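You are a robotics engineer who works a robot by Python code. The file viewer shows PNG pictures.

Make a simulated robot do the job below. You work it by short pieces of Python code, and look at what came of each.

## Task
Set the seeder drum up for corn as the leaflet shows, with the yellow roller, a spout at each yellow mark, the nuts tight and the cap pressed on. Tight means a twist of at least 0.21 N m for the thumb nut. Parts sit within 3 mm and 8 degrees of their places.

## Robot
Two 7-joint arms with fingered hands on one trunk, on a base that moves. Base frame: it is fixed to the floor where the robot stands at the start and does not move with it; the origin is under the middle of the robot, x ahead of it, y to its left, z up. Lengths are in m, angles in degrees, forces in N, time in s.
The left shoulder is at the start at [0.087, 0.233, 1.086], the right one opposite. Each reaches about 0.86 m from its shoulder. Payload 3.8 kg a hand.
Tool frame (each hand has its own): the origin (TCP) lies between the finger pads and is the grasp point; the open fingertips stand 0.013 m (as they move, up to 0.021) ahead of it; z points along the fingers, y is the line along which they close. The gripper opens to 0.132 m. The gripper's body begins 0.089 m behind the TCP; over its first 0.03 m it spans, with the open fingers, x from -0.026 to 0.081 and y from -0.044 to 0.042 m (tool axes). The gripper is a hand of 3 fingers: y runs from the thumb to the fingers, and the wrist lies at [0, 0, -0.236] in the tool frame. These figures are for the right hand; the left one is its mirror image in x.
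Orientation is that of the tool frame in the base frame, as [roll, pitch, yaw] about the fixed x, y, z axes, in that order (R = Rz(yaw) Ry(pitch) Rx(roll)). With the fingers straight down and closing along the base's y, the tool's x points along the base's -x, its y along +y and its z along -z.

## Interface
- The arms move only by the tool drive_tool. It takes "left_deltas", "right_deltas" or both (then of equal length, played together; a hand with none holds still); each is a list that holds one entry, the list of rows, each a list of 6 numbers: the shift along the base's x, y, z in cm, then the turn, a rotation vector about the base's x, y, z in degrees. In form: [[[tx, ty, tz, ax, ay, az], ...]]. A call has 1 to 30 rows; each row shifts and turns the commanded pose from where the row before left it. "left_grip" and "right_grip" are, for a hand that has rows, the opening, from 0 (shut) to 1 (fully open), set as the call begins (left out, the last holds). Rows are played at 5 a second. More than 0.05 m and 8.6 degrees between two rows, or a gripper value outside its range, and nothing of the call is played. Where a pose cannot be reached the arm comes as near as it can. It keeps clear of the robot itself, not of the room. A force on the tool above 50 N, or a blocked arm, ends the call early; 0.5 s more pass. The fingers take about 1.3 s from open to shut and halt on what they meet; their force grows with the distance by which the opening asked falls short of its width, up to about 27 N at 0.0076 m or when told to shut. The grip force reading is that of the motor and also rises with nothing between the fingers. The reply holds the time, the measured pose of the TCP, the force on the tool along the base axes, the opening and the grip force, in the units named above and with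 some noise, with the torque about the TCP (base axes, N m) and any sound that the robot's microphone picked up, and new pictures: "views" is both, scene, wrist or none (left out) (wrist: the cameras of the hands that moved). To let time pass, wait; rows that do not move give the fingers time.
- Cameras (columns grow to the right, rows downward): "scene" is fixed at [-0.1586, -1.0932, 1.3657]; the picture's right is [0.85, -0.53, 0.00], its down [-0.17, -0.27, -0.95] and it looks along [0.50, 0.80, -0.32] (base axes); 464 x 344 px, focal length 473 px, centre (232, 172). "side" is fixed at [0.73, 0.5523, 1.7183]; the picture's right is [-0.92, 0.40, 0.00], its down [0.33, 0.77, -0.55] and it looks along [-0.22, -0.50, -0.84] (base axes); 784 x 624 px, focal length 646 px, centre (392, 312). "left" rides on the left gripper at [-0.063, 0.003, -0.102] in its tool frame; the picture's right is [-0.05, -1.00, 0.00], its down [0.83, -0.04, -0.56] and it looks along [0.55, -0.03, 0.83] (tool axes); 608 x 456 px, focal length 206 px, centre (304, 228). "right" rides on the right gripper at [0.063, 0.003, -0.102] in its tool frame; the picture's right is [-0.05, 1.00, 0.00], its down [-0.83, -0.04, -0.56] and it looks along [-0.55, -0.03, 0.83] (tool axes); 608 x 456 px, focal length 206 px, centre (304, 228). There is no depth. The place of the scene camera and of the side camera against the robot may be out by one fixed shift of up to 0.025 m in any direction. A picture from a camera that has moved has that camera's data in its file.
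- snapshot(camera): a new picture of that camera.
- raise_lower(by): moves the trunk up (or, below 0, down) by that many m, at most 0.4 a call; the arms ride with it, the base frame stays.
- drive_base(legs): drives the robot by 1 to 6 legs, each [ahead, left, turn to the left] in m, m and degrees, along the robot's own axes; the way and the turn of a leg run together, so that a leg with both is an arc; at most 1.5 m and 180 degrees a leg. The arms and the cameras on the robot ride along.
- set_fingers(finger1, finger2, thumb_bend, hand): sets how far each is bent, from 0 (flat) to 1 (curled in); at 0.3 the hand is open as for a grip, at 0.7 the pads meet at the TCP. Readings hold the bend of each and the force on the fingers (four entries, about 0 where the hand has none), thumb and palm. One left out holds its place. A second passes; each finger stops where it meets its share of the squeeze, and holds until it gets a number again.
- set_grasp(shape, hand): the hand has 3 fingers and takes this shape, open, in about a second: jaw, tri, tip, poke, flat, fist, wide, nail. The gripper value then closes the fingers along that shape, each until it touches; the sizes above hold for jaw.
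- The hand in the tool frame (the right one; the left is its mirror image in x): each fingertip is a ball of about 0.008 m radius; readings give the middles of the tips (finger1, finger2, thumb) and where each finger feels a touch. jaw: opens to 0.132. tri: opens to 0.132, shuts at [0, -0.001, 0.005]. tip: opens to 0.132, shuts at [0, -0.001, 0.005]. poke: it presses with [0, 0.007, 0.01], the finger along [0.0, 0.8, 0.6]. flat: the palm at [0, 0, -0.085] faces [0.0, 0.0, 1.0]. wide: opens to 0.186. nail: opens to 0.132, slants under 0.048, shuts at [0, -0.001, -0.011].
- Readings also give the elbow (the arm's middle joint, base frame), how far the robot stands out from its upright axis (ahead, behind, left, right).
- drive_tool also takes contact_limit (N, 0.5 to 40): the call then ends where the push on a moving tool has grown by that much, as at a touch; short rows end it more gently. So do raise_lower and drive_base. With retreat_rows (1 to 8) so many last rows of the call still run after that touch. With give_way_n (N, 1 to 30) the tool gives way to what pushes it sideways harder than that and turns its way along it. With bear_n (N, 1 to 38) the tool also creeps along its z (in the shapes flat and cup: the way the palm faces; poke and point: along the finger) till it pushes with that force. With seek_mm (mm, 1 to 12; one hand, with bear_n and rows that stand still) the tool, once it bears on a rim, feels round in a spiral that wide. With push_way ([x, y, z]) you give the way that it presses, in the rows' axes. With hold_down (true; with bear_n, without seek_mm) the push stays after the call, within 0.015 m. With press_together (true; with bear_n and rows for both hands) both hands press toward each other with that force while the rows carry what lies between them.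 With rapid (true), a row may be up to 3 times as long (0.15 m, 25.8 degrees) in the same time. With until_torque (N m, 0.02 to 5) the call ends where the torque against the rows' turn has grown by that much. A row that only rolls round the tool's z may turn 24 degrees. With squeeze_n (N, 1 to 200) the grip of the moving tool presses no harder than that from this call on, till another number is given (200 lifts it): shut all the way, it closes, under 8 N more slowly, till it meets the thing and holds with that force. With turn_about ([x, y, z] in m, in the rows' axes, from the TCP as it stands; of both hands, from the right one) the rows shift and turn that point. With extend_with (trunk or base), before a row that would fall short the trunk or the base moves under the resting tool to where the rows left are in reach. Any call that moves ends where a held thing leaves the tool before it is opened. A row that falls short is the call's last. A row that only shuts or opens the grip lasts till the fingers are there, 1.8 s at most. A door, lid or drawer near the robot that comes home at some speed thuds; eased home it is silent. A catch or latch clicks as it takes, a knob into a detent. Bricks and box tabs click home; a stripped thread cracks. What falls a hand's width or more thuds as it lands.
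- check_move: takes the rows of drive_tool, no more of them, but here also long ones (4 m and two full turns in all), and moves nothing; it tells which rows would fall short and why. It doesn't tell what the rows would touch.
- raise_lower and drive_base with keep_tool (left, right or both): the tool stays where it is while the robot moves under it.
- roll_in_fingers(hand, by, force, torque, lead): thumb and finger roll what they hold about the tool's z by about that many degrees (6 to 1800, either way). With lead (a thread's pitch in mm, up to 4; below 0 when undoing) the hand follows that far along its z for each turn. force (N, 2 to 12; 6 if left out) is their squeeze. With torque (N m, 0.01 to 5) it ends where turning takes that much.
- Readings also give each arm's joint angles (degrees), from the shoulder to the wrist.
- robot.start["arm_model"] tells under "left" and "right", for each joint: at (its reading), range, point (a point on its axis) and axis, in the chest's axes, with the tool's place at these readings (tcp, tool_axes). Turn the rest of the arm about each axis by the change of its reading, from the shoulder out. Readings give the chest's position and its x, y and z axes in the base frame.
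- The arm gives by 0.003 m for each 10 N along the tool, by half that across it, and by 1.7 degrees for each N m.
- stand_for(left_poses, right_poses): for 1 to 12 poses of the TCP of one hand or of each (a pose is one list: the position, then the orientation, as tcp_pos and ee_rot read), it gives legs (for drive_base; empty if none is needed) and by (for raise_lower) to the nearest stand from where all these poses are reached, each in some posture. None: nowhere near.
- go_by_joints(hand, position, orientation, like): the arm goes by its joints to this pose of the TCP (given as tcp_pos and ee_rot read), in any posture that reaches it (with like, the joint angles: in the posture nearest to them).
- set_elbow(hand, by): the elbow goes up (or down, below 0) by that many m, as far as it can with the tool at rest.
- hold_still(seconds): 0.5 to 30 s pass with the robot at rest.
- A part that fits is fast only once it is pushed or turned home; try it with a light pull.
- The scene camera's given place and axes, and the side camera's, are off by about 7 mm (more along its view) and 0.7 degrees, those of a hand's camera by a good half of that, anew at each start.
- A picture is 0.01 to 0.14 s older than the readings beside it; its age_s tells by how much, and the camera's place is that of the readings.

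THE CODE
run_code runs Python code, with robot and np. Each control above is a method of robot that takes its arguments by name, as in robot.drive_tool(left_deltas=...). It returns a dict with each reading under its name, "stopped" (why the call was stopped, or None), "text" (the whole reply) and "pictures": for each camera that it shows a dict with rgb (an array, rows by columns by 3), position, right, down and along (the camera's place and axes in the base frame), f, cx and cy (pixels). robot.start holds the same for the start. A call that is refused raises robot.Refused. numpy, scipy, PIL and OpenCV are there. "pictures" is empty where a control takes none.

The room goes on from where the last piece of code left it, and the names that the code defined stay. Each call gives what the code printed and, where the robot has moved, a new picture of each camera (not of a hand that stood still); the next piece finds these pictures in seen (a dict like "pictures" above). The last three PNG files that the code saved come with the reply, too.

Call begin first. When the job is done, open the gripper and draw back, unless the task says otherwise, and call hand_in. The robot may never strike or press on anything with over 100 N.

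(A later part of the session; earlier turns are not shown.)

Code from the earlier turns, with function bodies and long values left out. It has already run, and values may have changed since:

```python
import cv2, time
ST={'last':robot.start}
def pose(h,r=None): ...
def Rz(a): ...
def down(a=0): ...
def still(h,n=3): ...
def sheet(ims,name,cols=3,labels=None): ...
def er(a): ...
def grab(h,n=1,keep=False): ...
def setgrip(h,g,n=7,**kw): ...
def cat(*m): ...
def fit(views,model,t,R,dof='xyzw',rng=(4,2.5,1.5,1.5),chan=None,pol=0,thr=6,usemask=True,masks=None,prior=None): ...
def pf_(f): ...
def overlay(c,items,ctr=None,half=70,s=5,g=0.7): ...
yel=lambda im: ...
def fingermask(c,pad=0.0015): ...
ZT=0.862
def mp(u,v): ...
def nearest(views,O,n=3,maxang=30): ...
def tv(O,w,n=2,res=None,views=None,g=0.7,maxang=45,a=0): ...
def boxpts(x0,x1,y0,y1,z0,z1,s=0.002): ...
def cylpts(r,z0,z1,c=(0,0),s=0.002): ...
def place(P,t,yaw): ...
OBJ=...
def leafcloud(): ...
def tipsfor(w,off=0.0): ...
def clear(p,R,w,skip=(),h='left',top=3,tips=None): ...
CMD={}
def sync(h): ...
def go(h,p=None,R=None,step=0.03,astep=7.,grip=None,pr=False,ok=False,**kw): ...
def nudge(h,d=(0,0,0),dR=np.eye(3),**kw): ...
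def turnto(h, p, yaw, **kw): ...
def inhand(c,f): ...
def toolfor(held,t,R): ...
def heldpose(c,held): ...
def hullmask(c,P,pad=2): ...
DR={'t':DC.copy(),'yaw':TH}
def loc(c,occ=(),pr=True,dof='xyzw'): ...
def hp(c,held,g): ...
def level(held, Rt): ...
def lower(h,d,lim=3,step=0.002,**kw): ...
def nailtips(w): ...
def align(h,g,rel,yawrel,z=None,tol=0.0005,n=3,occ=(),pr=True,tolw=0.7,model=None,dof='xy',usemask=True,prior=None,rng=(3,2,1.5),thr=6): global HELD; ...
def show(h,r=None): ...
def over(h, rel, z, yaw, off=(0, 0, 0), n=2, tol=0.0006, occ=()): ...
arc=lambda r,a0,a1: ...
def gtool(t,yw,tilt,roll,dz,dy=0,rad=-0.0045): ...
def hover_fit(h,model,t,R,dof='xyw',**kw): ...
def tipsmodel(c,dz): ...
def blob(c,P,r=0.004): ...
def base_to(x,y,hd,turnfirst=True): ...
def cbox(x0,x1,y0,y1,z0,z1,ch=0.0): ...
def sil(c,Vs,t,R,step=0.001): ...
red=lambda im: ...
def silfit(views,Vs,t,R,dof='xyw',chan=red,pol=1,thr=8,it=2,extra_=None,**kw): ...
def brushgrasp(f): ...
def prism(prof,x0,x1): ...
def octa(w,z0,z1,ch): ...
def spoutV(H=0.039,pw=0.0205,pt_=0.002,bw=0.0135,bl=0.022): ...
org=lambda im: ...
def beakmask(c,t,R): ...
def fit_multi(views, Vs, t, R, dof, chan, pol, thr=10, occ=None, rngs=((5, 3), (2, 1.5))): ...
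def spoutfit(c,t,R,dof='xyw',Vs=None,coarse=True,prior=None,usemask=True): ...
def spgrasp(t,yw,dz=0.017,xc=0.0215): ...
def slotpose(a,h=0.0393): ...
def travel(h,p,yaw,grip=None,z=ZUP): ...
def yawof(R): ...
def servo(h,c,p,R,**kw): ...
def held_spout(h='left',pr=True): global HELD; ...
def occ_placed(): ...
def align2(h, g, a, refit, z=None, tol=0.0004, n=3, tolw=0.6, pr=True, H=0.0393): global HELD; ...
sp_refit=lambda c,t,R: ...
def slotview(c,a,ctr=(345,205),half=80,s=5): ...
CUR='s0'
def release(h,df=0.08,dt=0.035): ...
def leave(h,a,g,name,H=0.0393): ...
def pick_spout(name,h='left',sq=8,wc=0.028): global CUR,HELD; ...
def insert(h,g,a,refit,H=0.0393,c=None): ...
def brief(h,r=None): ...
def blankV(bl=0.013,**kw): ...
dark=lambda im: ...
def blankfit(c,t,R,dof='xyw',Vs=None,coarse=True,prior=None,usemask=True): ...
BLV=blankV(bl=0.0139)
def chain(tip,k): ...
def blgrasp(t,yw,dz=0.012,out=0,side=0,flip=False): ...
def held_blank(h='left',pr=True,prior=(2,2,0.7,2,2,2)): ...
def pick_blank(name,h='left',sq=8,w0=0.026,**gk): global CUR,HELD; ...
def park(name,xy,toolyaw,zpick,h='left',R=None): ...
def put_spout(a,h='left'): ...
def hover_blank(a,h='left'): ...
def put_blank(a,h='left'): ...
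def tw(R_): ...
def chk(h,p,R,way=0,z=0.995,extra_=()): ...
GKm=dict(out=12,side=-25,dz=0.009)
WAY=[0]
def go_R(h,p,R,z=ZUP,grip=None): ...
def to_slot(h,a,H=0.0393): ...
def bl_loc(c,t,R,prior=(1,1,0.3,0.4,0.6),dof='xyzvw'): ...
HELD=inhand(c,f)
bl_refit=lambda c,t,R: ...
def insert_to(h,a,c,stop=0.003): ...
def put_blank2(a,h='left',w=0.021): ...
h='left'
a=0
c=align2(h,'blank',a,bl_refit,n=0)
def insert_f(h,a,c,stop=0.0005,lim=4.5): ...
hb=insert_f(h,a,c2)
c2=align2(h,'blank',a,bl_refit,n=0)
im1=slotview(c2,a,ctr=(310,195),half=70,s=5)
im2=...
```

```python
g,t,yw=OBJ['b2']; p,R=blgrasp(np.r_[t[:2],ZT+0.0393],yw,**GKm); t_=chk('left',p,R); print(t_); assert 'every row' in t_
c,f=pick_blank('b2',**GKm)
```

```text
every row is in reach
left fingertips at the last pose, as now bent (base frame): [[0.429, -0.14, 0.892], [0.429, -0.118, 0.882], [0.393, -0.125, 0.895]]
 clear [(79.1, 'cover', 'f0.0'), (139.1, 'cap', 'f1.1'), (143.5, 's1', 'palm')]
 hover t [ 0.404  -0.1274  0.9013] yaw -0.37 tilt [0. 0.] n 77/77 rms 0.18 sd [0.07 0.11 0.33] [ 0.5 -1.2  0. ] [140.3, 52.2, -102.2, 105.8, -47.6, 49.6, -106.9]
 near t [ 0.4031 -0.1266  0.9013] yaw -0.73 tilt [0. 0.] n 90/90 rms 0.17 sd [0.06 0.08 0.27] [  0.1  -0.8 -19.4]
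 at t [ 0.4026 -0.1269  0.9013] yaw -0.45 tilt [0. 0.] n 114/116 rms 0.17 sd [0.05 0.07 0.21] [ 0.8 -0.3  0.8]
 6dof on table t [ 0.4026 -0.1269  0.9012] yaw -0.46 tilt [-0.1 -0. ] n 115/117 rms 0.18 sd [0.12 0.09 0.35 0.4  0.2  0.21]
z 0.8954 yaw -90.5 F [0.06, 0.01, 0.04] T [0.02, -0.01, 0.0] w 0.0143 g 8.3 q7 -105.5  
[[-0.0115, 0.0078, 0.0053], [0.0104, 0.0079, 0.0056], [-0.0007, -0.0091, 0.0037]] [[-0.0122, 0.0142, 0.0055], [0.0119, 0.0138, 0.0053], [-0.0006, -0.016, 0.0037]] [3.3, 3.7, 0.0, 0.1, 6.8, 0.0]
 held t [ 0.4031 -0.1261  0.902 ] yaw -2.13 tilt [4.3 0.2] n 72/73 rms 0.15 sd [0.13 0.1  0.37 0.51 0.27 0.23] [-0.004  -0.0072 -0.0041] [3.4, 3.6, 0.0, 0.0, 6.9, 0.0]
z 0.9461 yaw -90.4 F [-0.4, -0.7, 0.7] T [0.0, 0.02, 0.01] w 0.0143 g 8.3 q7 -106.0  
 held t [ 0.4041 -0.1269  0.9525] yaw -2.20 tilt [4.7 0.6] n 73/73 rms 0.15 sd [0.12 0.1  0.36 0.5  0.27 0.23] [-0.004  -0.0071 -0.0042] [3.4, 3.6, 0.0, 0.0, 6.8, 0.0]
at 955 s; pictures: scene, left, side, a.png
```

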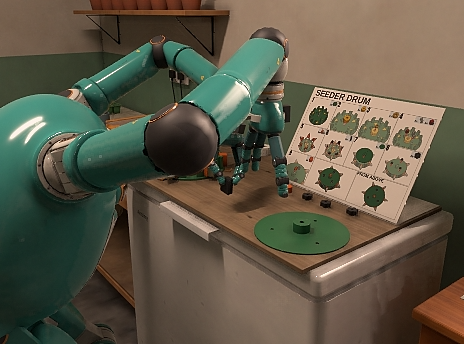

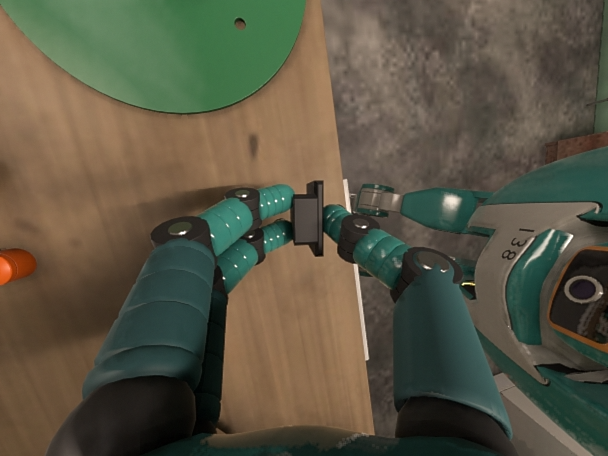

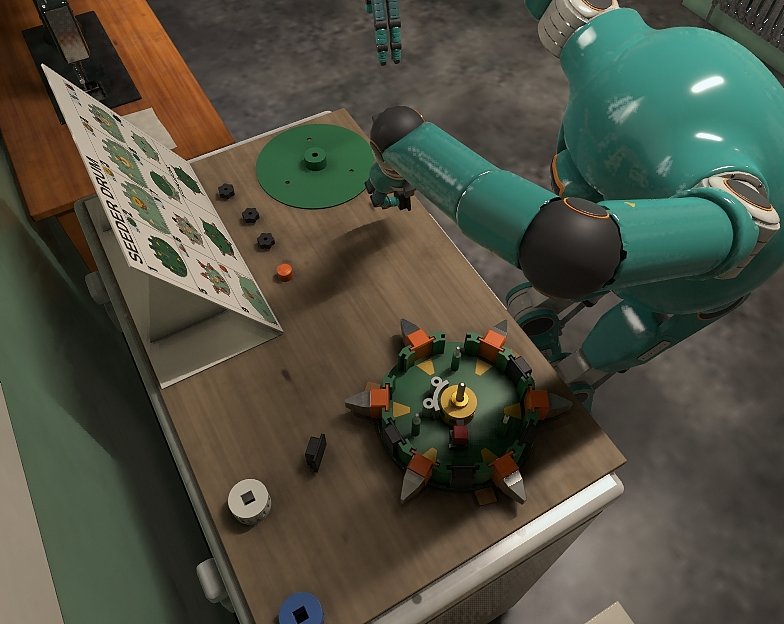

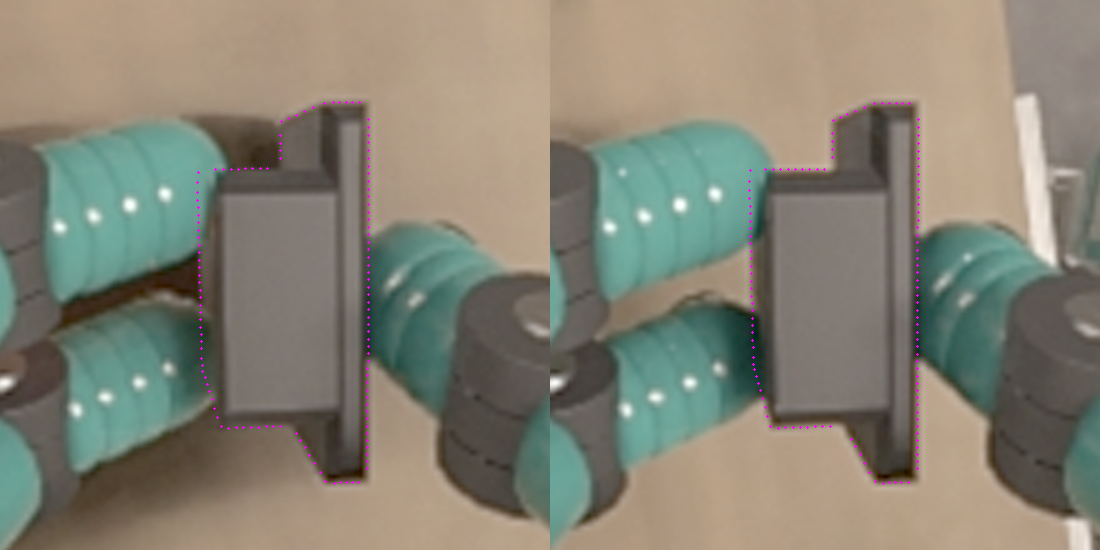

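```python
t,yw=slotpose(240); pt,Rt=toolfor(HELD,t,Rz(yw)); t_=chk('left',pt,Rt,1,z=pt[2]+0.105); print(t_); assert 'every row' in t_
WAY[0]=1
print(put_blank2(240))
```

```text
every row is in reach
left fingertips at the last pose, as now bent (base frame): [[0.419, 0.123, 0.901], [0.439, 0.114, 0.891], [0.442, 0.145, 0.9]]
 clear [(0.8, 'drum', 'f2.1'), (18.0, 's1', 'f2.0'), (20.3, 's5', 'f0.0')]
 q [146.4, 64.6, -114.3, 105.1, -50.8, 93.1, 131.2]
 e(r,t,z) [ 1.3  0.5 -2.4] rot [-0.1 -0.3 -0.3] bottom 45.9 drum [ 0.8  0.1 -0. ] 6.19 207 F [-0.05, 0.02, -0.34] held [-4.2 -7.3 -4. ] 48/58
 e(r,t,z) [ 0.2  0.7 -0. ] rot [-0.1 -0.5 -0.4] bottom 43.5 drum [-0.2  0.6  0.1] 6.31 214 F [0.27, -0.04, -0.23] held [-5.2 -7.2 -3.4] 37/52
 e(r,t,z) [-0.7  1.   0. ] rot [-0.2 -0.6 -0.4] bottom 43.5 drum [0.3 0.1 0. ] 6.33 215 F [-0.17, -0.06, -0.47] held [-5.1 -7.2 -3.4] 32/50
 e(r,t,z) [0.1 0.5 0.1] rot [-0.2 -0.5 -0.4] bottom 43.4 drum [-0.4  0.3 -0.1] 6.39 214 F [0.03, -0.2, -0.26] held [-5.8 -7.2 -3.1] 43/50
 e(r,t,z) [-0.1 -0.5  0.3] rot [-0.1 -0.5 -0.4] bottom 43.2 drum [-0.3  0.6 -0. ] 6.32 217 F [0.16, -0.09, -0.46] held [-5.8 -7.2 -3.1] 37/46
 [left] [0.4382, 0.1285, 0.9419] z 0.9419 yaw 155.7 F [2.2, -0.2, 0.6] T [-0.03, -0.01, 0.0] w 0.0137 g 8.0 q7 131.4 stopped in row 9 (left hand): the force on the tool changed by as much as was asked; the commanded pose now li 
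  hb 36.4 [-0.09, -0.03, 1.31] [2.8, 4.2, 0.0, 0.0, 6.8, 0.0]
z 0.9405 yaw 155.6 F [-0.09, -0.03, 1.31] T [-0.09, 0.03, -0.01] w 0.0137 g 8.2 q7 131.2  
 e(r,t,z) [-0.6 -0.2  0. ] rot [-0.1 -0.2 -1.1] bottom 38.3 drum [-0.4  0.9  0.1] 6.19 216 F [0.11, -0.11, 0.75] held [-6.2 -6.3 -3. ] 30/42
0.036430109834558855
at 974 s; pictures: scene, left, side, b.png
```

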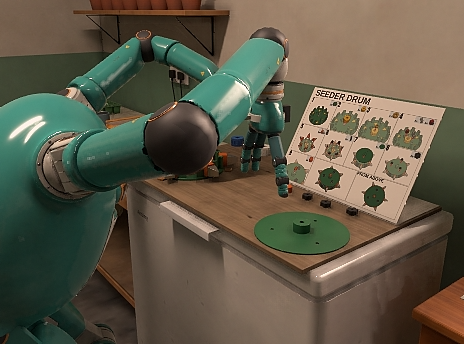

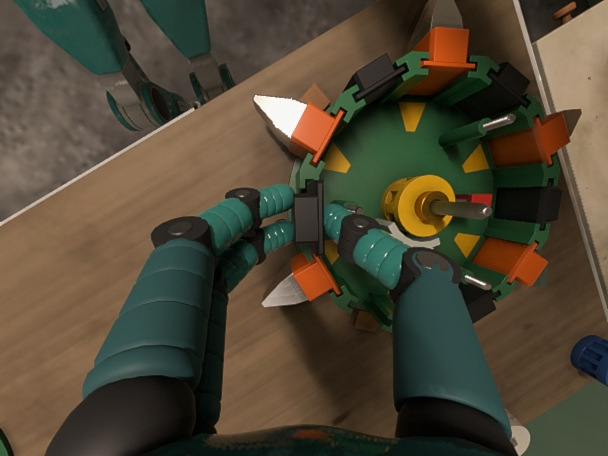

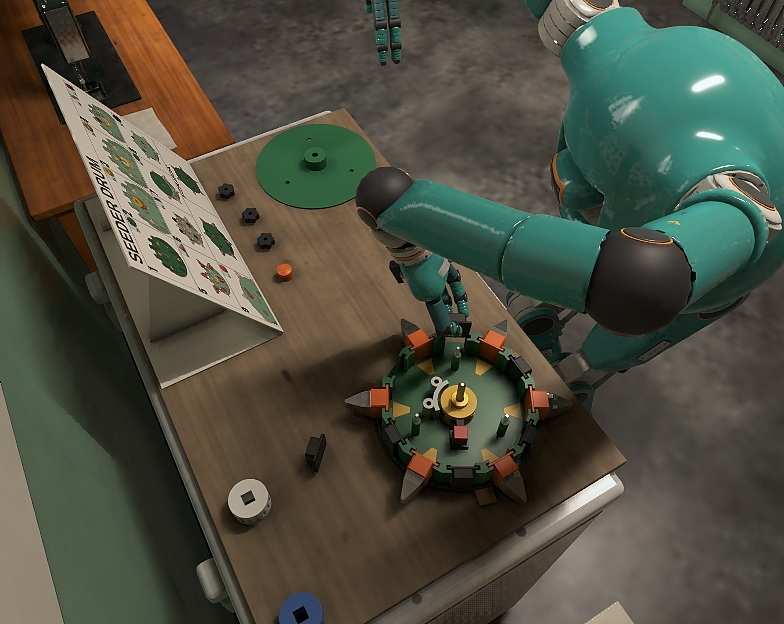

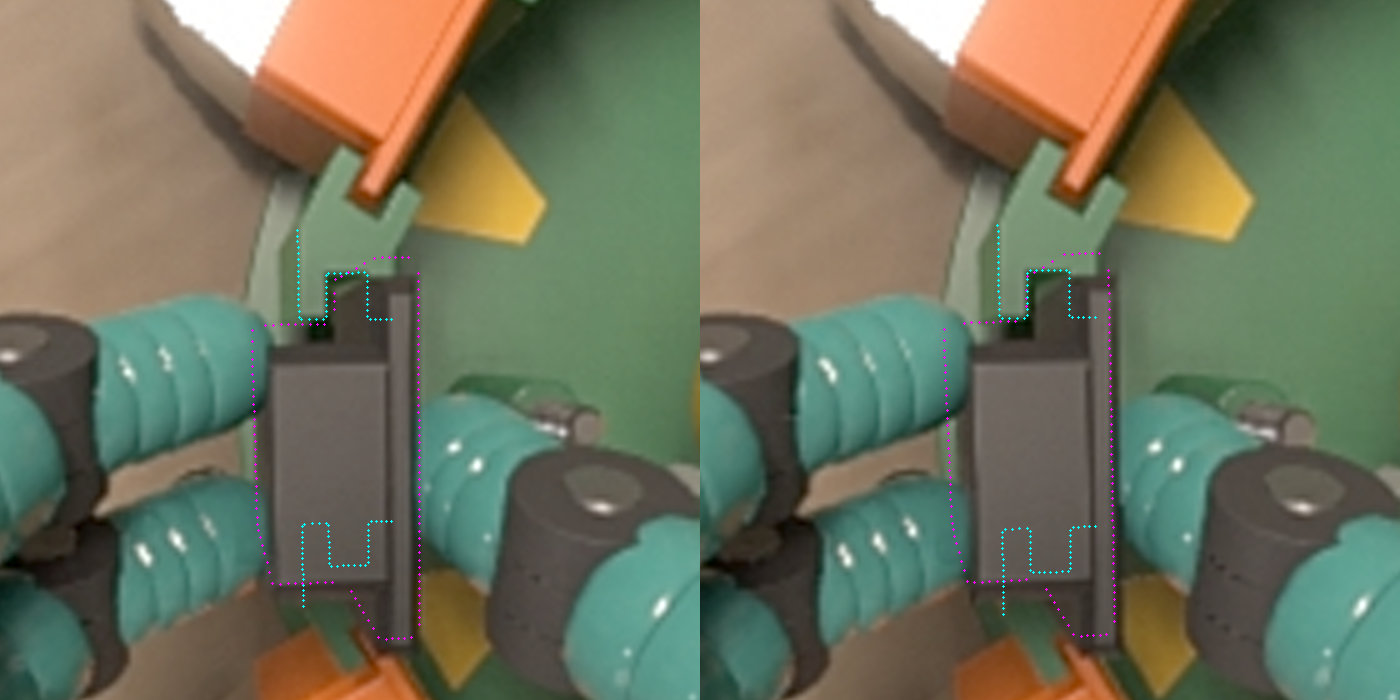

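```python
h='left'; a=240
nudge(h,[0,0,0.007],step=0.002)
HELD=(np.array([-0.004,-0.0071,-0.0042]),HELD[1])
def bl_loc2(c,t,R,prior=(1,0.5,0.3,0.4,0.6),dof='xyzvw'):
    for rg in ((2,1.5),(1.5,1.2)):
        M=sil(c,BLV,t,R); f=fitL([c],M,t,R,dof=dof,rng=rg,thr=3.0,prior=list(prior),AX=R.copy()); t,R=f['t'],f['R']
    f['M']=M; return f
bl_refit=bl_loc2
c=align2(h,'blank',a,bl_refit,n=0); im0=slotview(c,a,ctr=(310,215),half=60,s=6)
c=align2(h,'blank',a,bl_refit,z=0.0435,n=3); sheet([im0,slotview(c,a,ctr=(310,215),half=60,s=6)],'b.png',2)
```

```text
e(r,t,z) [ 0.5 -3.2  0. ] rot [-0.1 -0.5 -0.9] bottom 45.2 drum [-0.  -0.3  0.2] 6.23 212 F [-0.19, -0.03, -0.34] held [-4.3 -7.4 -4.2] 61/63
 e(r,t,z) [ 0.  -3.  -1.7] rot [-0.1 -0.3 -0.9] bottom 45.2 drum [-0.1 -0.3  0.2] 6.23 214 F [0.35, -0.14, -0.52] held [-4.4 -7.1 -4.3] 51/56
 e(r,t,z) [-0.1 -0.4 -0.6] rot [-0.  -0.1  0. ] bottom 44.1 drum [-0.2  1.  -0.1] 6.27 216 F [0.24, 0.09, -0.37] held [-4.4 -7.1 -4.5] 43/44
 e(r,t,z) [-0.1  0.6  0.3] rot [-0.  -0.   0.7] bottom 43.2 drum [-0.7  1.3  0.1] 6.28 219 F [-0.38, 0.43, -0.16] held [-4.4 -7.  -4.7] 43/50
 e(r,t,z) [-0.4 -0.3 -0.7] rot [-0.1  0.1  0.2] bottom 44.2 drum [0.1 0.1 0.3] 6.27 214 F [-0.13, -0.01, -0.68] held [-4.5 -7.  -4.7] 46/48
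at 979 s; pictures: scene, left, side, b.png
```

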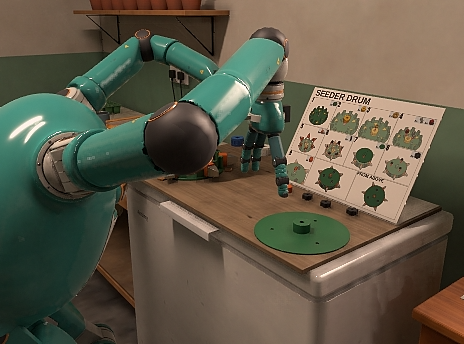

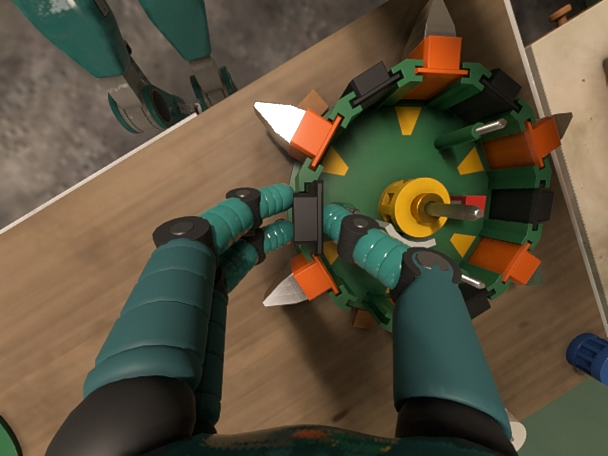

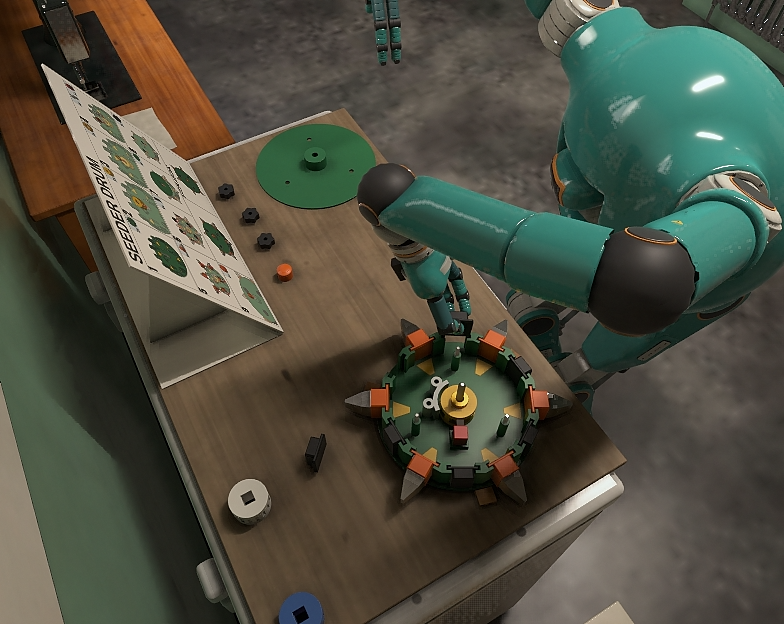

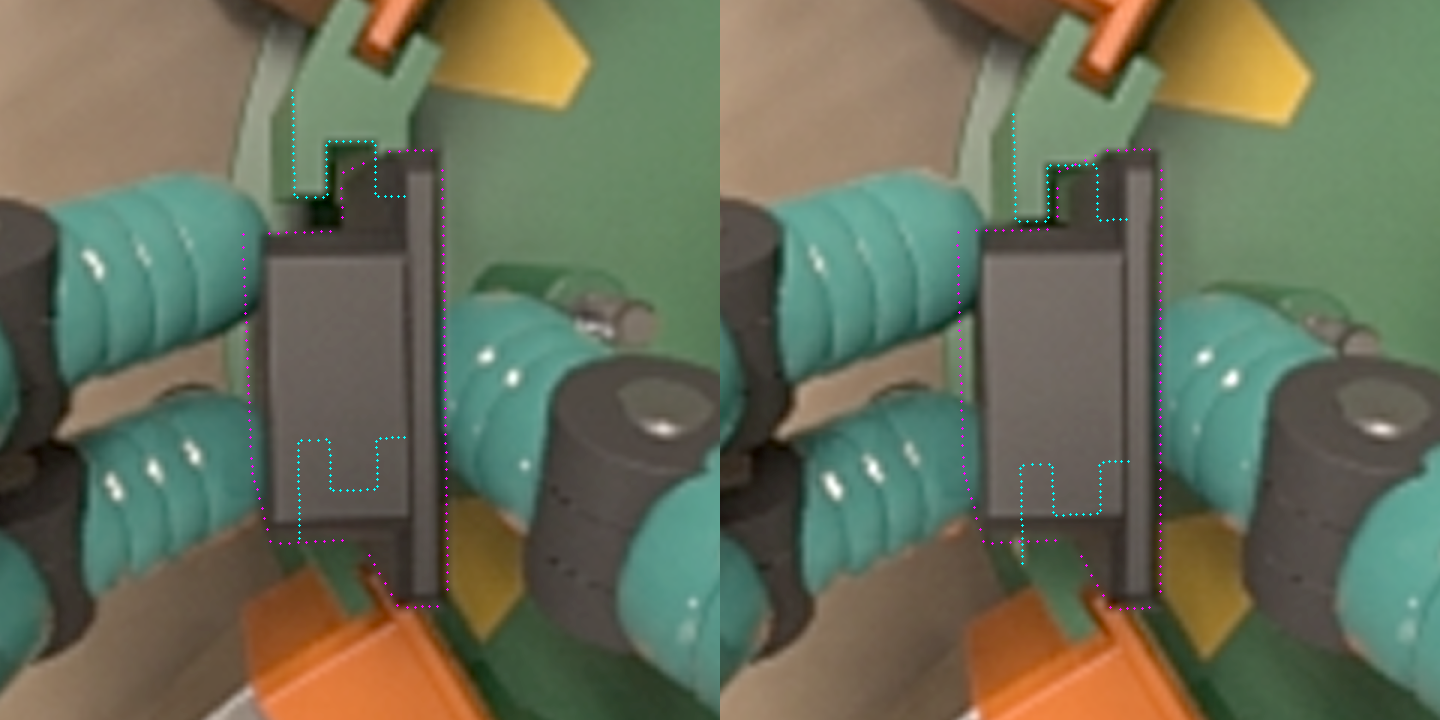

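```python
def finish_blank(h,a,c,stop=0.002,w=0.021):
    hb=insert_f(h,a,c,stop=stop); show(h); print(ST['last'].get(h+'_touch'))
    c2=align2(h,'blank',a,bl_refit,n=0); im1=slotview(c2,a,ctr=(310,205),half=70,s=5); im2=im1
    if hb<0.007:
        setgrip(h,w/0.132,5); show(h); print(ST['last'][h+'_fingertips'],ST['last'][h+'_finger forces'],ST['last'].get(h+'_touch'))
        im2=leave(h,a,'blank',CUR)
    sheet([im1,im2],'b.png',2); return c2
c=finish_blank(h,a,c)
```

```text
hb 34.4 [-0.81, -1.02, -0.03] [4.2, 3.7, 0.0, 0.0, 6.8, 0.0]
  hb 23.2 [-0.78, 0.22, 0.03] [3.8, 3.4, 0.1, 0.0, 7.1, 0.0]
  hb 13.5 [-0.07, -0.13, 0.32] [4.0, 3.4, 0.0, 0.0, 6.9, 0.1]
  hb 2.7 [0.34, 0.04, -0.11] [3.7, 3.2, 0.0, 0.0, 7.0, 0.0]
z 0.9052 yaw 155.5 F [0.34, 0.04, -0.11] T [0.0, -0.06, -0.02] w 0.0136 g 7.7 q7 132.2  
[[-0.0126, 0.0077, 0.0065], [0.0111, 0.008, 0.0062], [0.0004, -0.0086, 0.003]]
 e(r,t,z) [-1.3  0.9  0. ] rot [-0.1 -0.3  0.2] bottom 2.1 drum [-0.1  0.6  0.2] 6.26 220 F [0.03, 0.0, 0.04] held [-4.8 -6.2 -4.6] 47/50
z 0.9053 yaw 155.4 F [0.1, 0.08, -0.16] T [-0.01, -0.03, 0.0] w 0.0198 g 0.0 q7 132.2  
[[-0.0115, 0.0175, 0.0045], [0.0116, 0.0177, 0.0051], [-0.0006, -0.0186, 0.0038]] [0.0, 0.0, 0.0, 0.1, 0.0, 0.0] None
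 drum d [-0.4  0.1  0.6] yaw 6.23 n 243 / 243 sd [0.09 0.14 0.19 0.05]
 seated d(r,t,z) [ 0.7  0.  -2.6] t [0.4374 0.1359 0.9072] yaw -113.62 tilt [0. 0.] n 40/48 rms 0.14 sd [0.28 0.19 1.73 0.56]
at 995 s; pictures: scene, left, side, b.png
```

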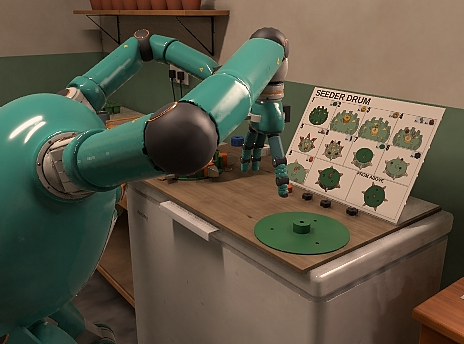

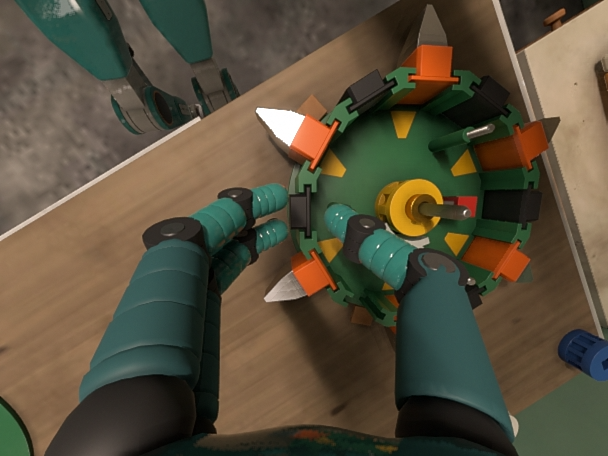

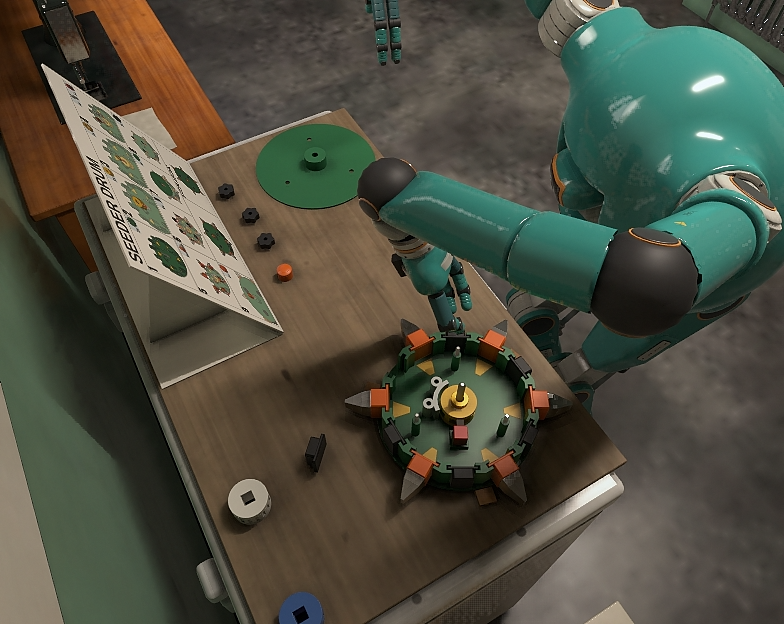

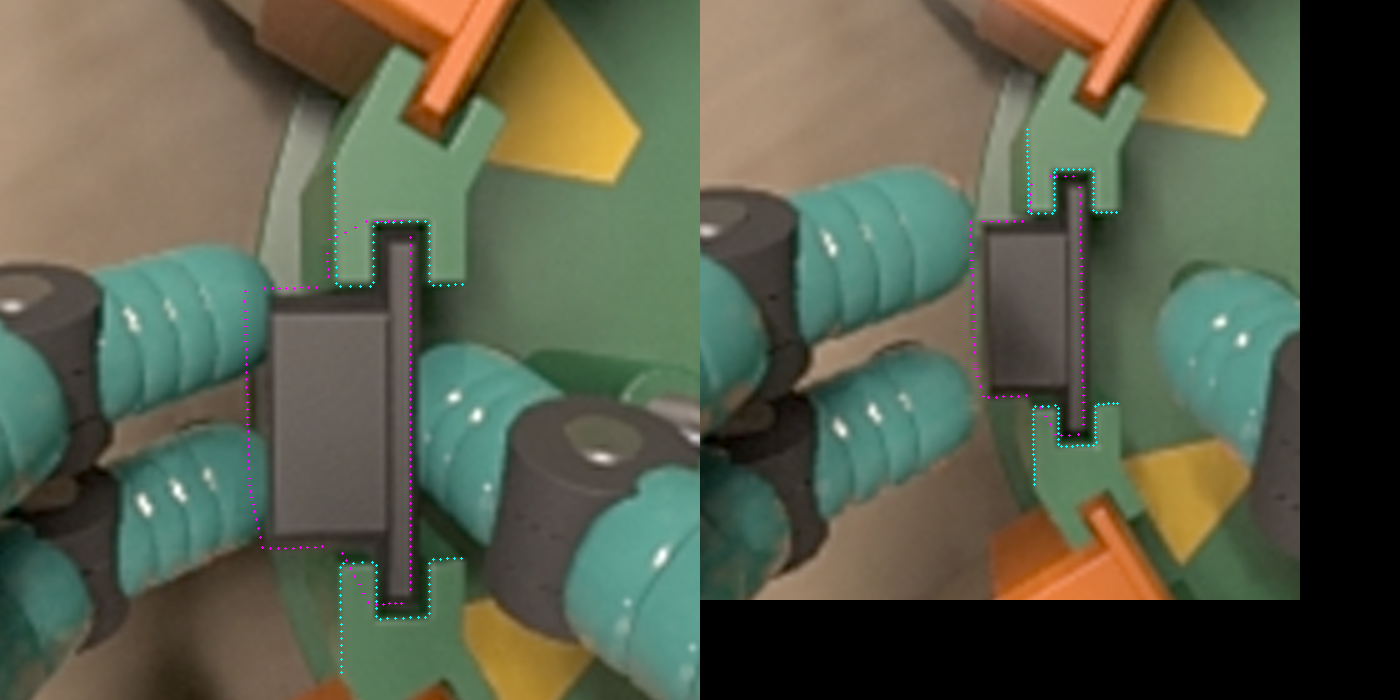

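```python
g,t,yw=OBJ['b1']; p,R=blgrasp(np.r_[t[:2],ZT+0.0393],yw); t_=chk('left',p,R,1); print(t_); assert 'every row' in t_
WAY[0]=1
c,f=pick_blank('b1')
```

```text
every row is in reach
left fingertips at the last pose, as now bent (base frame): [[0.69, 0.19, 0.89], [0.705, 0.21, 0.89], [0.668, 0.222, 0.89]]
 clear [(39.8, 'white', 'f1.0'), (50.3, 'b3', 'f2.1'), (56.9, 'drum', 'f2.1')]
 hover t [0.6764 0.2139 0.9013] yaw -37.11 tilt [0. 0.] n 83/103 rms 0.31 sd [0.11 0.15 0.27] [-1.6  0.   0. ] [137.7, 62.7, -121.8, 60.9, -53.6, 79.3, 169.1]
 near t [0.6768 0.2144 0.9013] yaw -37.03 tilt [0. 0.] n 104/119 rms 0.32 sd [0.11 0.13 0.23] [  0.4  -0.8 -20.3]
 at t [0.677  0.2139 0.9013] yaw -37.45 tilt [0. 0.] n 94/116 rms 0.37 sd [0.11 0.14 0.22] [ 0.3 -0.1  0.6]
 6dof on table t [0.6764 0.2132 0.9006] yaw -37.45 tilt [-1.7 -2.1] n 102/113 rms 0.34 sd [0.24 0.34 0.37 0.56 0.51 0.24]
z 0.8930 yaw -126.7 F [0.15, 0.2, -0.03] T [0.0, 0.0, 0.0] w 0.0136 g 8.5 q7 169.7  
[[-0.0115, 0.0078, 0.0043], [0.0109, 0.0085, 0.0044], [-0.0005, -0.0083, 0.0039]] [[-0.0119, 0.0137, 0.0051], [0.0125, 0.0137, 0.0054], [0.0007, -0.015, 0.0037]] [3.2, 3.7, 0.0, 0.0, 6.9, 0.1]
 held t [0.6768 0.2129 0.9008] yaw -36.18 tilt [-0.8 -2.8] n 78/84 rms 0.24 sd [0.27 0.43 0.46 0.6  0.5  0.24] [-0.0007 -0.0058 -0.0075] [3.2, 3.9, 0.2, 0.0, 7.0, 0.1]
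z 0.9447 yaw -126.7 F [0.8, -0.5, -0.4] T [0.0, 0.0, 0.04] w 0.0136 g 7.4 q7 168.9  
 held t [0.6768 0.2119 0.953 ] yaw -36.16 tilt [-0.5 -2.2] n 85/85 rms 0.20 sd [0.26 0.44 0.44 0.59 0.45 0.23] [-0.0007 -0.0057 -0.0085] [3.1, 3.8, 0.0, 0.0, 6.9, 0.0]
at 1009 s; pictures: scene, left, side, a.png
```

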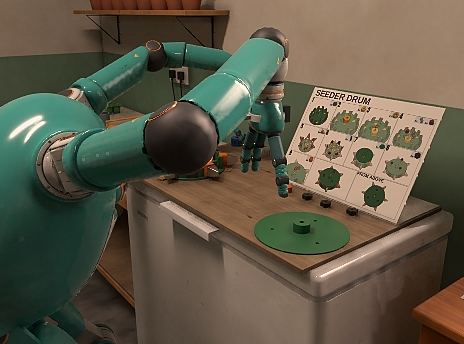

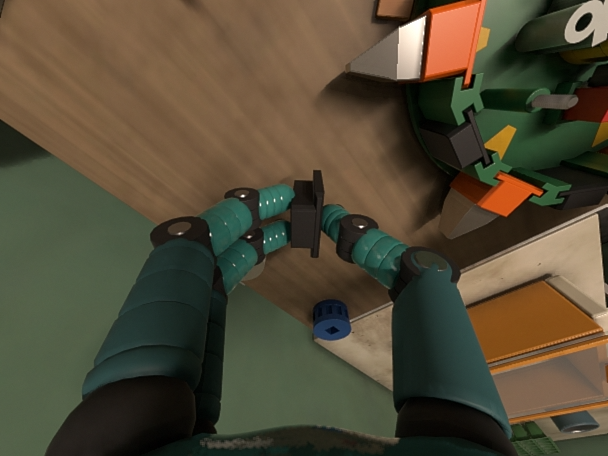

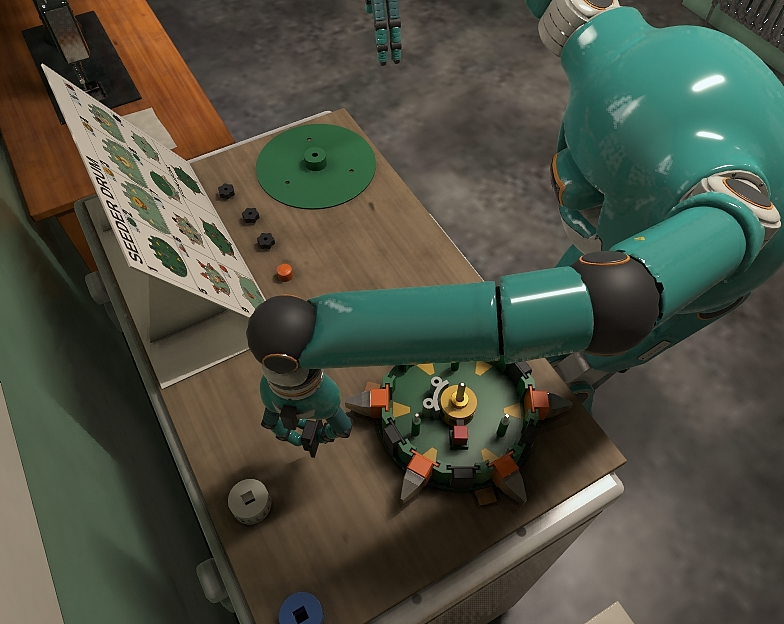

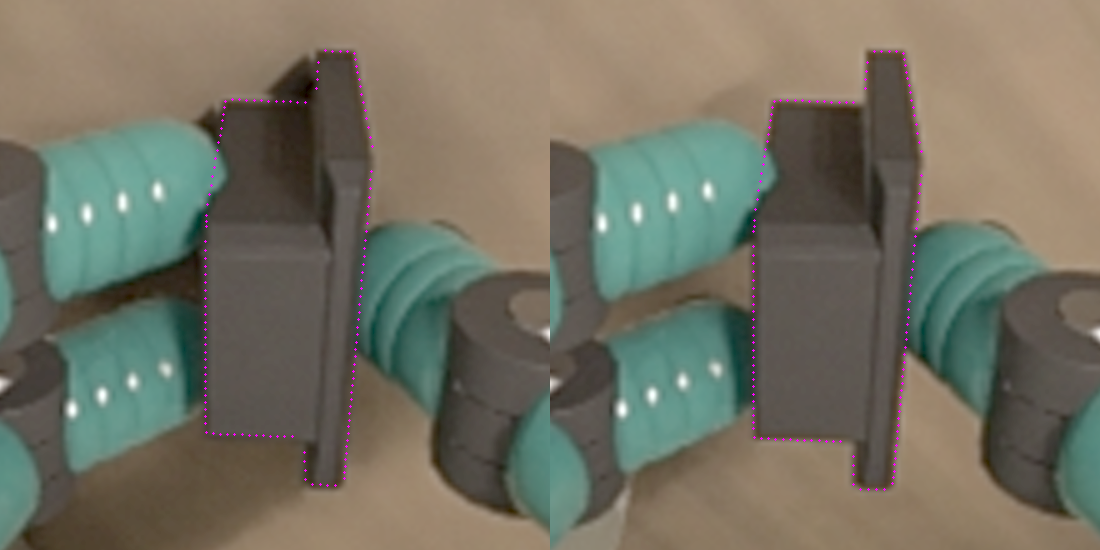

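```python
t,yw=slotpose(300); pt,Rt=toolfor(HELD,t,Rz(yw)); print(chk('left',pt,Rt,-1,z=pt[2]+0.105)[:250])
WAY[0]=-1; go_R('left',np.array([0.57,0.14,1.0]),down(-20),z=1.005); show('left'); print(ST['last']['left_joint angles'])
t_=chk('left',pt,Rt,-1,z=pt[2]+0.105); print(t_)
if 'every row' in t_:
    WAY[0]=-1; c,im0=hover_blank(300)
```

```text
every row is in reach
left fingertips at the last pose, as now bent (base frame): [[0.538, 0.125, 0.895], [0.557, 0.139, 0.894], [0.531, 0.156, 0.895]]
z 1.0044 yaw -19.9 F [0.7, 0.4, 0.0] T [-0.02, -0.02, 0.0] w 0.0136 g 8.5 q7 -54.1  
[137.2, 73.6, -93.7, 91.4, -66.9, 92.8, -54.1]
every row is in reach
left fingertips at the last pose, as now bent (base frame): [[0.538, 0.123, 0.897], [0.557, 0.137, 0.896], [0.531, 0.154, 0.897]]
 clear [(4.0, 'drum', 'f0.0'), (20.2, 's2', 'f1.0'), (20.4, 's1', 'f0.0')]
 q [119.9, 77.2, -77.9, 102.4, -73.1, 91.9, -171.4]
 e(r,t,z) [-0.5  1.8 -3.2] rot [-0.1 -0.4 -0. ] bottom 46.7 drum [-0.   0.1  0.2] 6.2 149 F [-0.2, 0.01, 0.06] held [-0.7 -5.7 -8.5] 76/80
 e(r,t,z) [ 0.5 -0.8 -0.1] rot [-0.2 -0.5 -0.1] bottom 43.6 drum [-0.4  1.  -0.3] 6.26 151 F [0.09, 0.11, 0.1] held [-0.7 -5.7 -8.6] 82/82
 e(r,t,z) [ 0.5 -0.7 -0.1] rot [-0.2 -0.6 -0.1] bottom 43.6 drum [-0.3  0.9 -0.3] 6.27 151 F [0.02, -0.14, -0.16] held [-0.7 -5.7 -8.6] 81/81
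 e(r,t,z) [-1.  -0.  -0.4] rot [-0.2 -0.3 -0.1] bottom 43.9 drum [ 0.5 -0.7 -0.5] 6.18 156 F [-0.02, -0.07, -0.37] held [-0.8 -5.7 -8.6] 79/82
 e(r,t,z) [0.  0.2 0.9] rot [-0.1 -0.5 -0.1] bottom 42.6 drum [-0.7 -0.4  0.2] 6.2 152 F [0.1, -0.25, -0.16] held [-0.8 -5.7 -8.6] 79/83
at 1030 s; pictures: scene, left, side, b.png
```

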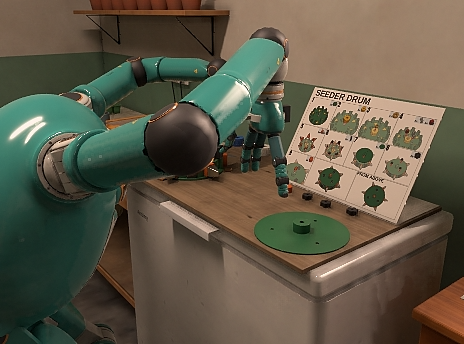

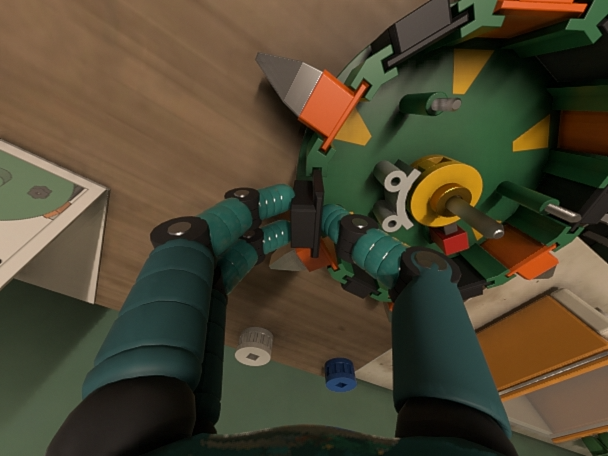

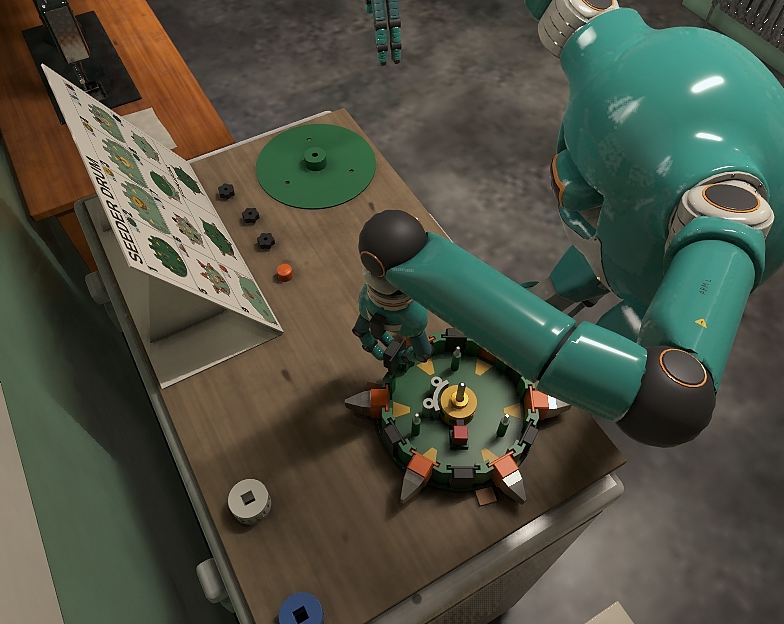

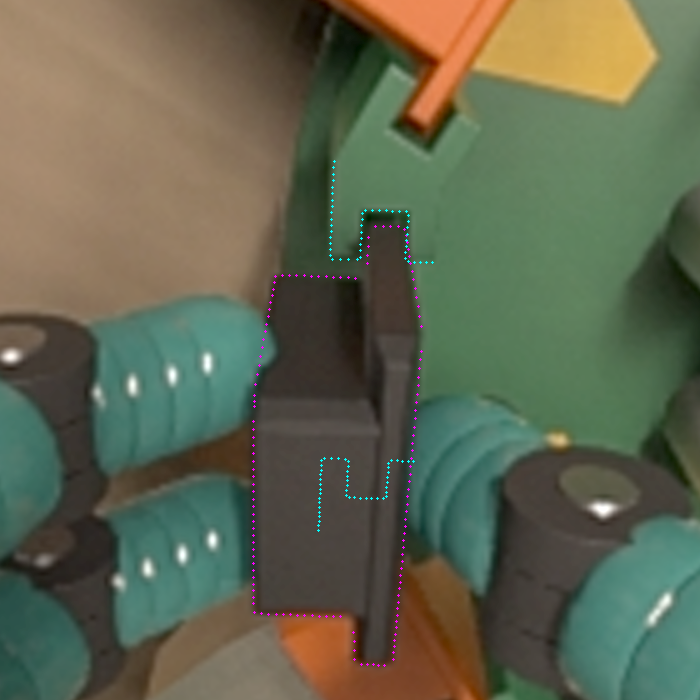

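```python
t_=robot.check_move(left_deltas=[[[0,0,-1,0,0,0]]*5])['text']; assert 'every row' in t_,t_
c=finish_blank('left',300,c,stop=0.0005,w=0.024)
```

```text
hb 34.8 [0.14, -0.37, -0.36] [3.1, 4.0, 0.1, 0.0, 6.7, 0.1]
  hb 23.6 [-0.22, -0.15, 0.16] [3.2, 3.8, 0.0, 0.0, 7.0, 0.0]
  hb 12.8 [0.46, 0.11, -0.31] [3.2, 3.8, 0.0, 0.1, 6.9, 0.0]
  hb 0.6 [0.42, 0.7, -0.17] [3.1, 3.9, 0.0, 0.1, 7.0, 0.0]
z 0.9014 yaw -144.3 F [0.42, 0.7, -0.17] T [0.01, 0.01, -0.01] w 0.0137 g 7.5 q7 -171.0  
[[-0.012, 0.0077, 0.0045], [0.0108, 0.0081, 0.0051], [0.0, -0.0071, 0.0039]]
 e(r,t,z) [0.5 0.6 0. ] rot [-0.2 -0.4 -0.3] bottom 1.1 drum [0.  0.4 0.1] 6.25 122 F [0.53, 0.03, -0.22] held [-0.9 -5.9 -8.6] 39/50
z 0.9016 yaw -144.2 F [0.31, 0.14, 0.17] T [0.0, -0.01, 0.01] w 0.0234 g 0.1 q7 -171.0  
[[-0.0116, 0.0183, 0.0044], [0.0118, 0.0198, 0.005], [-0.0006, -0.021, 0.0035]] [0.1, 0.0, 0.1, 0.1, 0.0, 0.0] None
 drum d [-0.1  0.2  0.5] yaw 6.28 n 145 / 153 sd [0.09 0.2  0.26 0.05]
 seated d(r,t,z) [-0.2  0.5 -4.7] t [0.5357 0.1478 0.9051] yaw -55.84 tilt [0. 0.] n 56/77 rms 0.37 sd [0.63 0.48 1.59 0.53]
at 1045 s; pictures: scene, left, side, b.png
```

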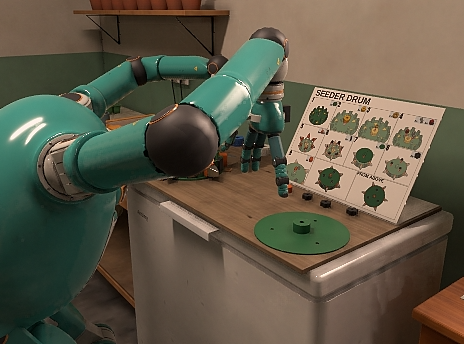

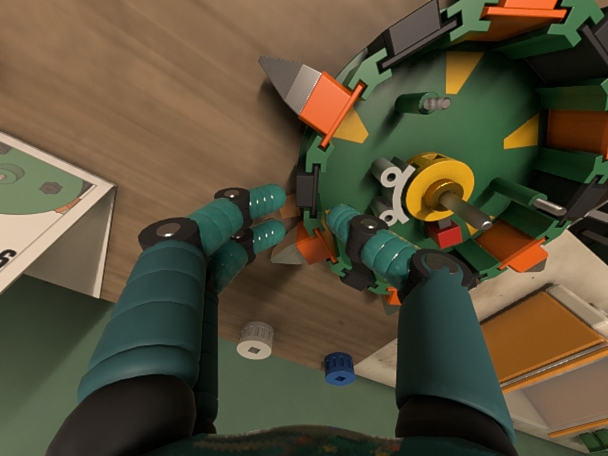

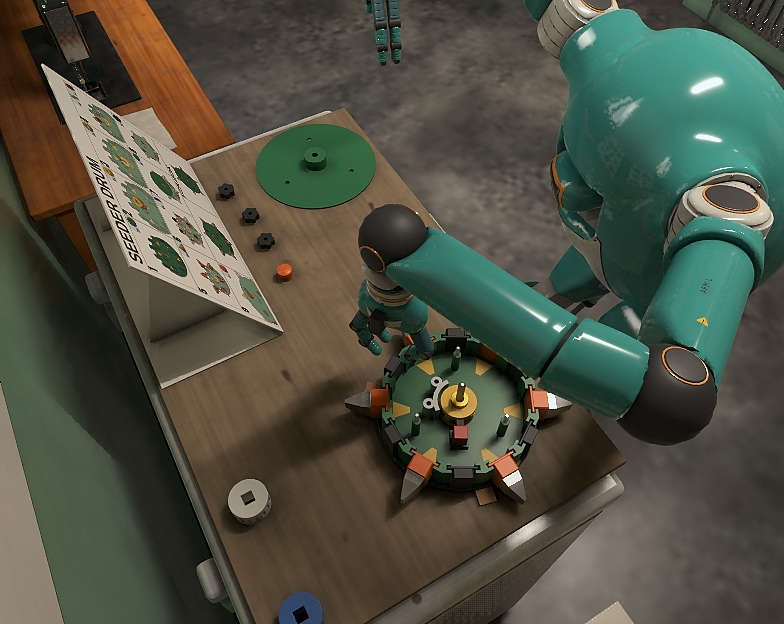

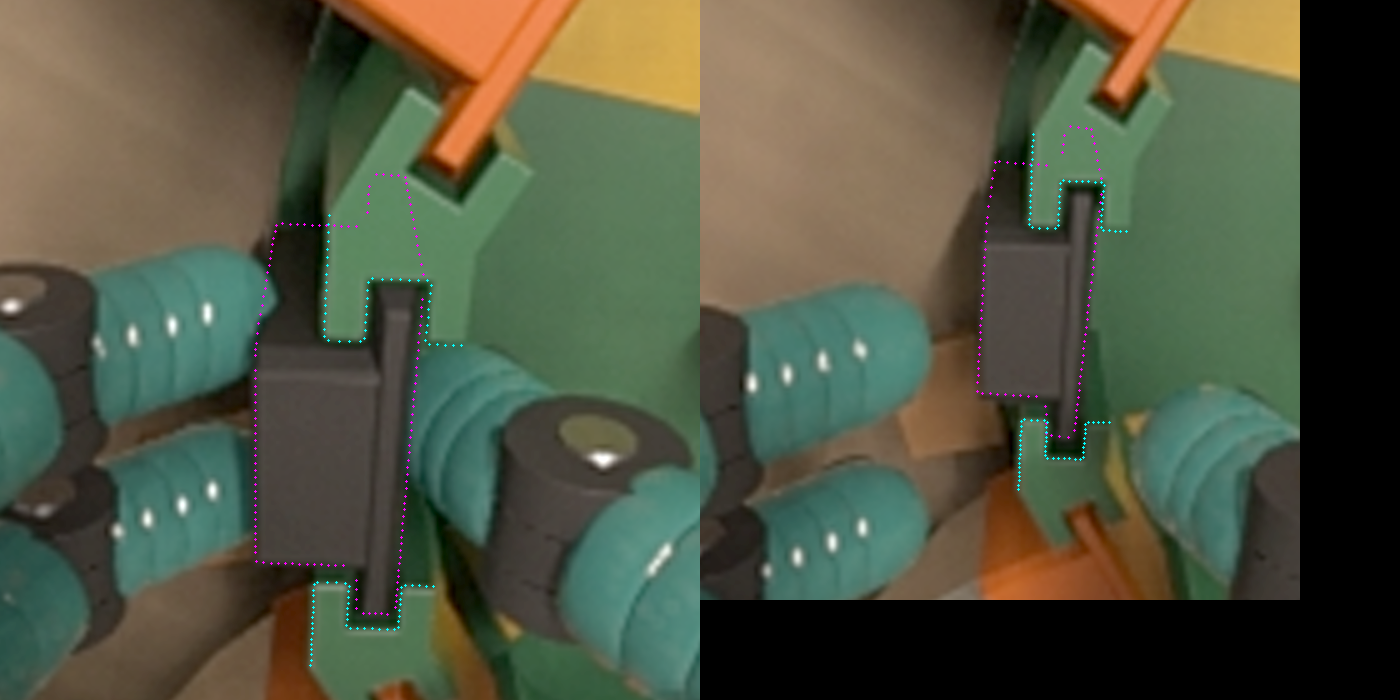

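```python
h='left'; INS=[]
ctr=DR['t']
go(h,np.r_[CMD[h][0][:2],0.995],step=0.02,grip=1.0)
for yw in (-110,-50,10,70,130):
    p=np.r_[ctr[:2]+0.035*er(yw)[:2]*(-1 if False else 1),0.995]
    turnto(h,p,yw); c=grab(h); c['fd']=loc(c,occ_placed()); INS.append(c)
sheet([cv2.resize(c['rgb'][60:400,130:480],None,fx=1.6,fy=1.6,interpolation=cv2.INTER_CUBIC) for c in INS],'a.png',3)
```

```text
drum d [-0.3  0.2  0.2] yaw 6.24 n 286 / 286 sd [0.08 0.1  0.23 0.05]
 drum d [ 0.2  0.1 -0.1] yaw 6.26 n 291 / 291 sd [0.08 0.09 0.23 0.05]
 drum d [-0.5 -0.3  0.3] yaw 6.26 n 298 / 298 sd [0.08 0.07 0.2  0.05]
 drum d [ 0.4 -0.3 -0.3] yaw 6.29 n 293 / 296 sd [0.07 0.09 0.22 0.05]
 drum d [0.  0.5 0. ] yaw 6.33 n 278 / 278 sd [0.1  0.08 0.24 0.05]
at 1059 s; pictures: scene, left, side, a.png
```

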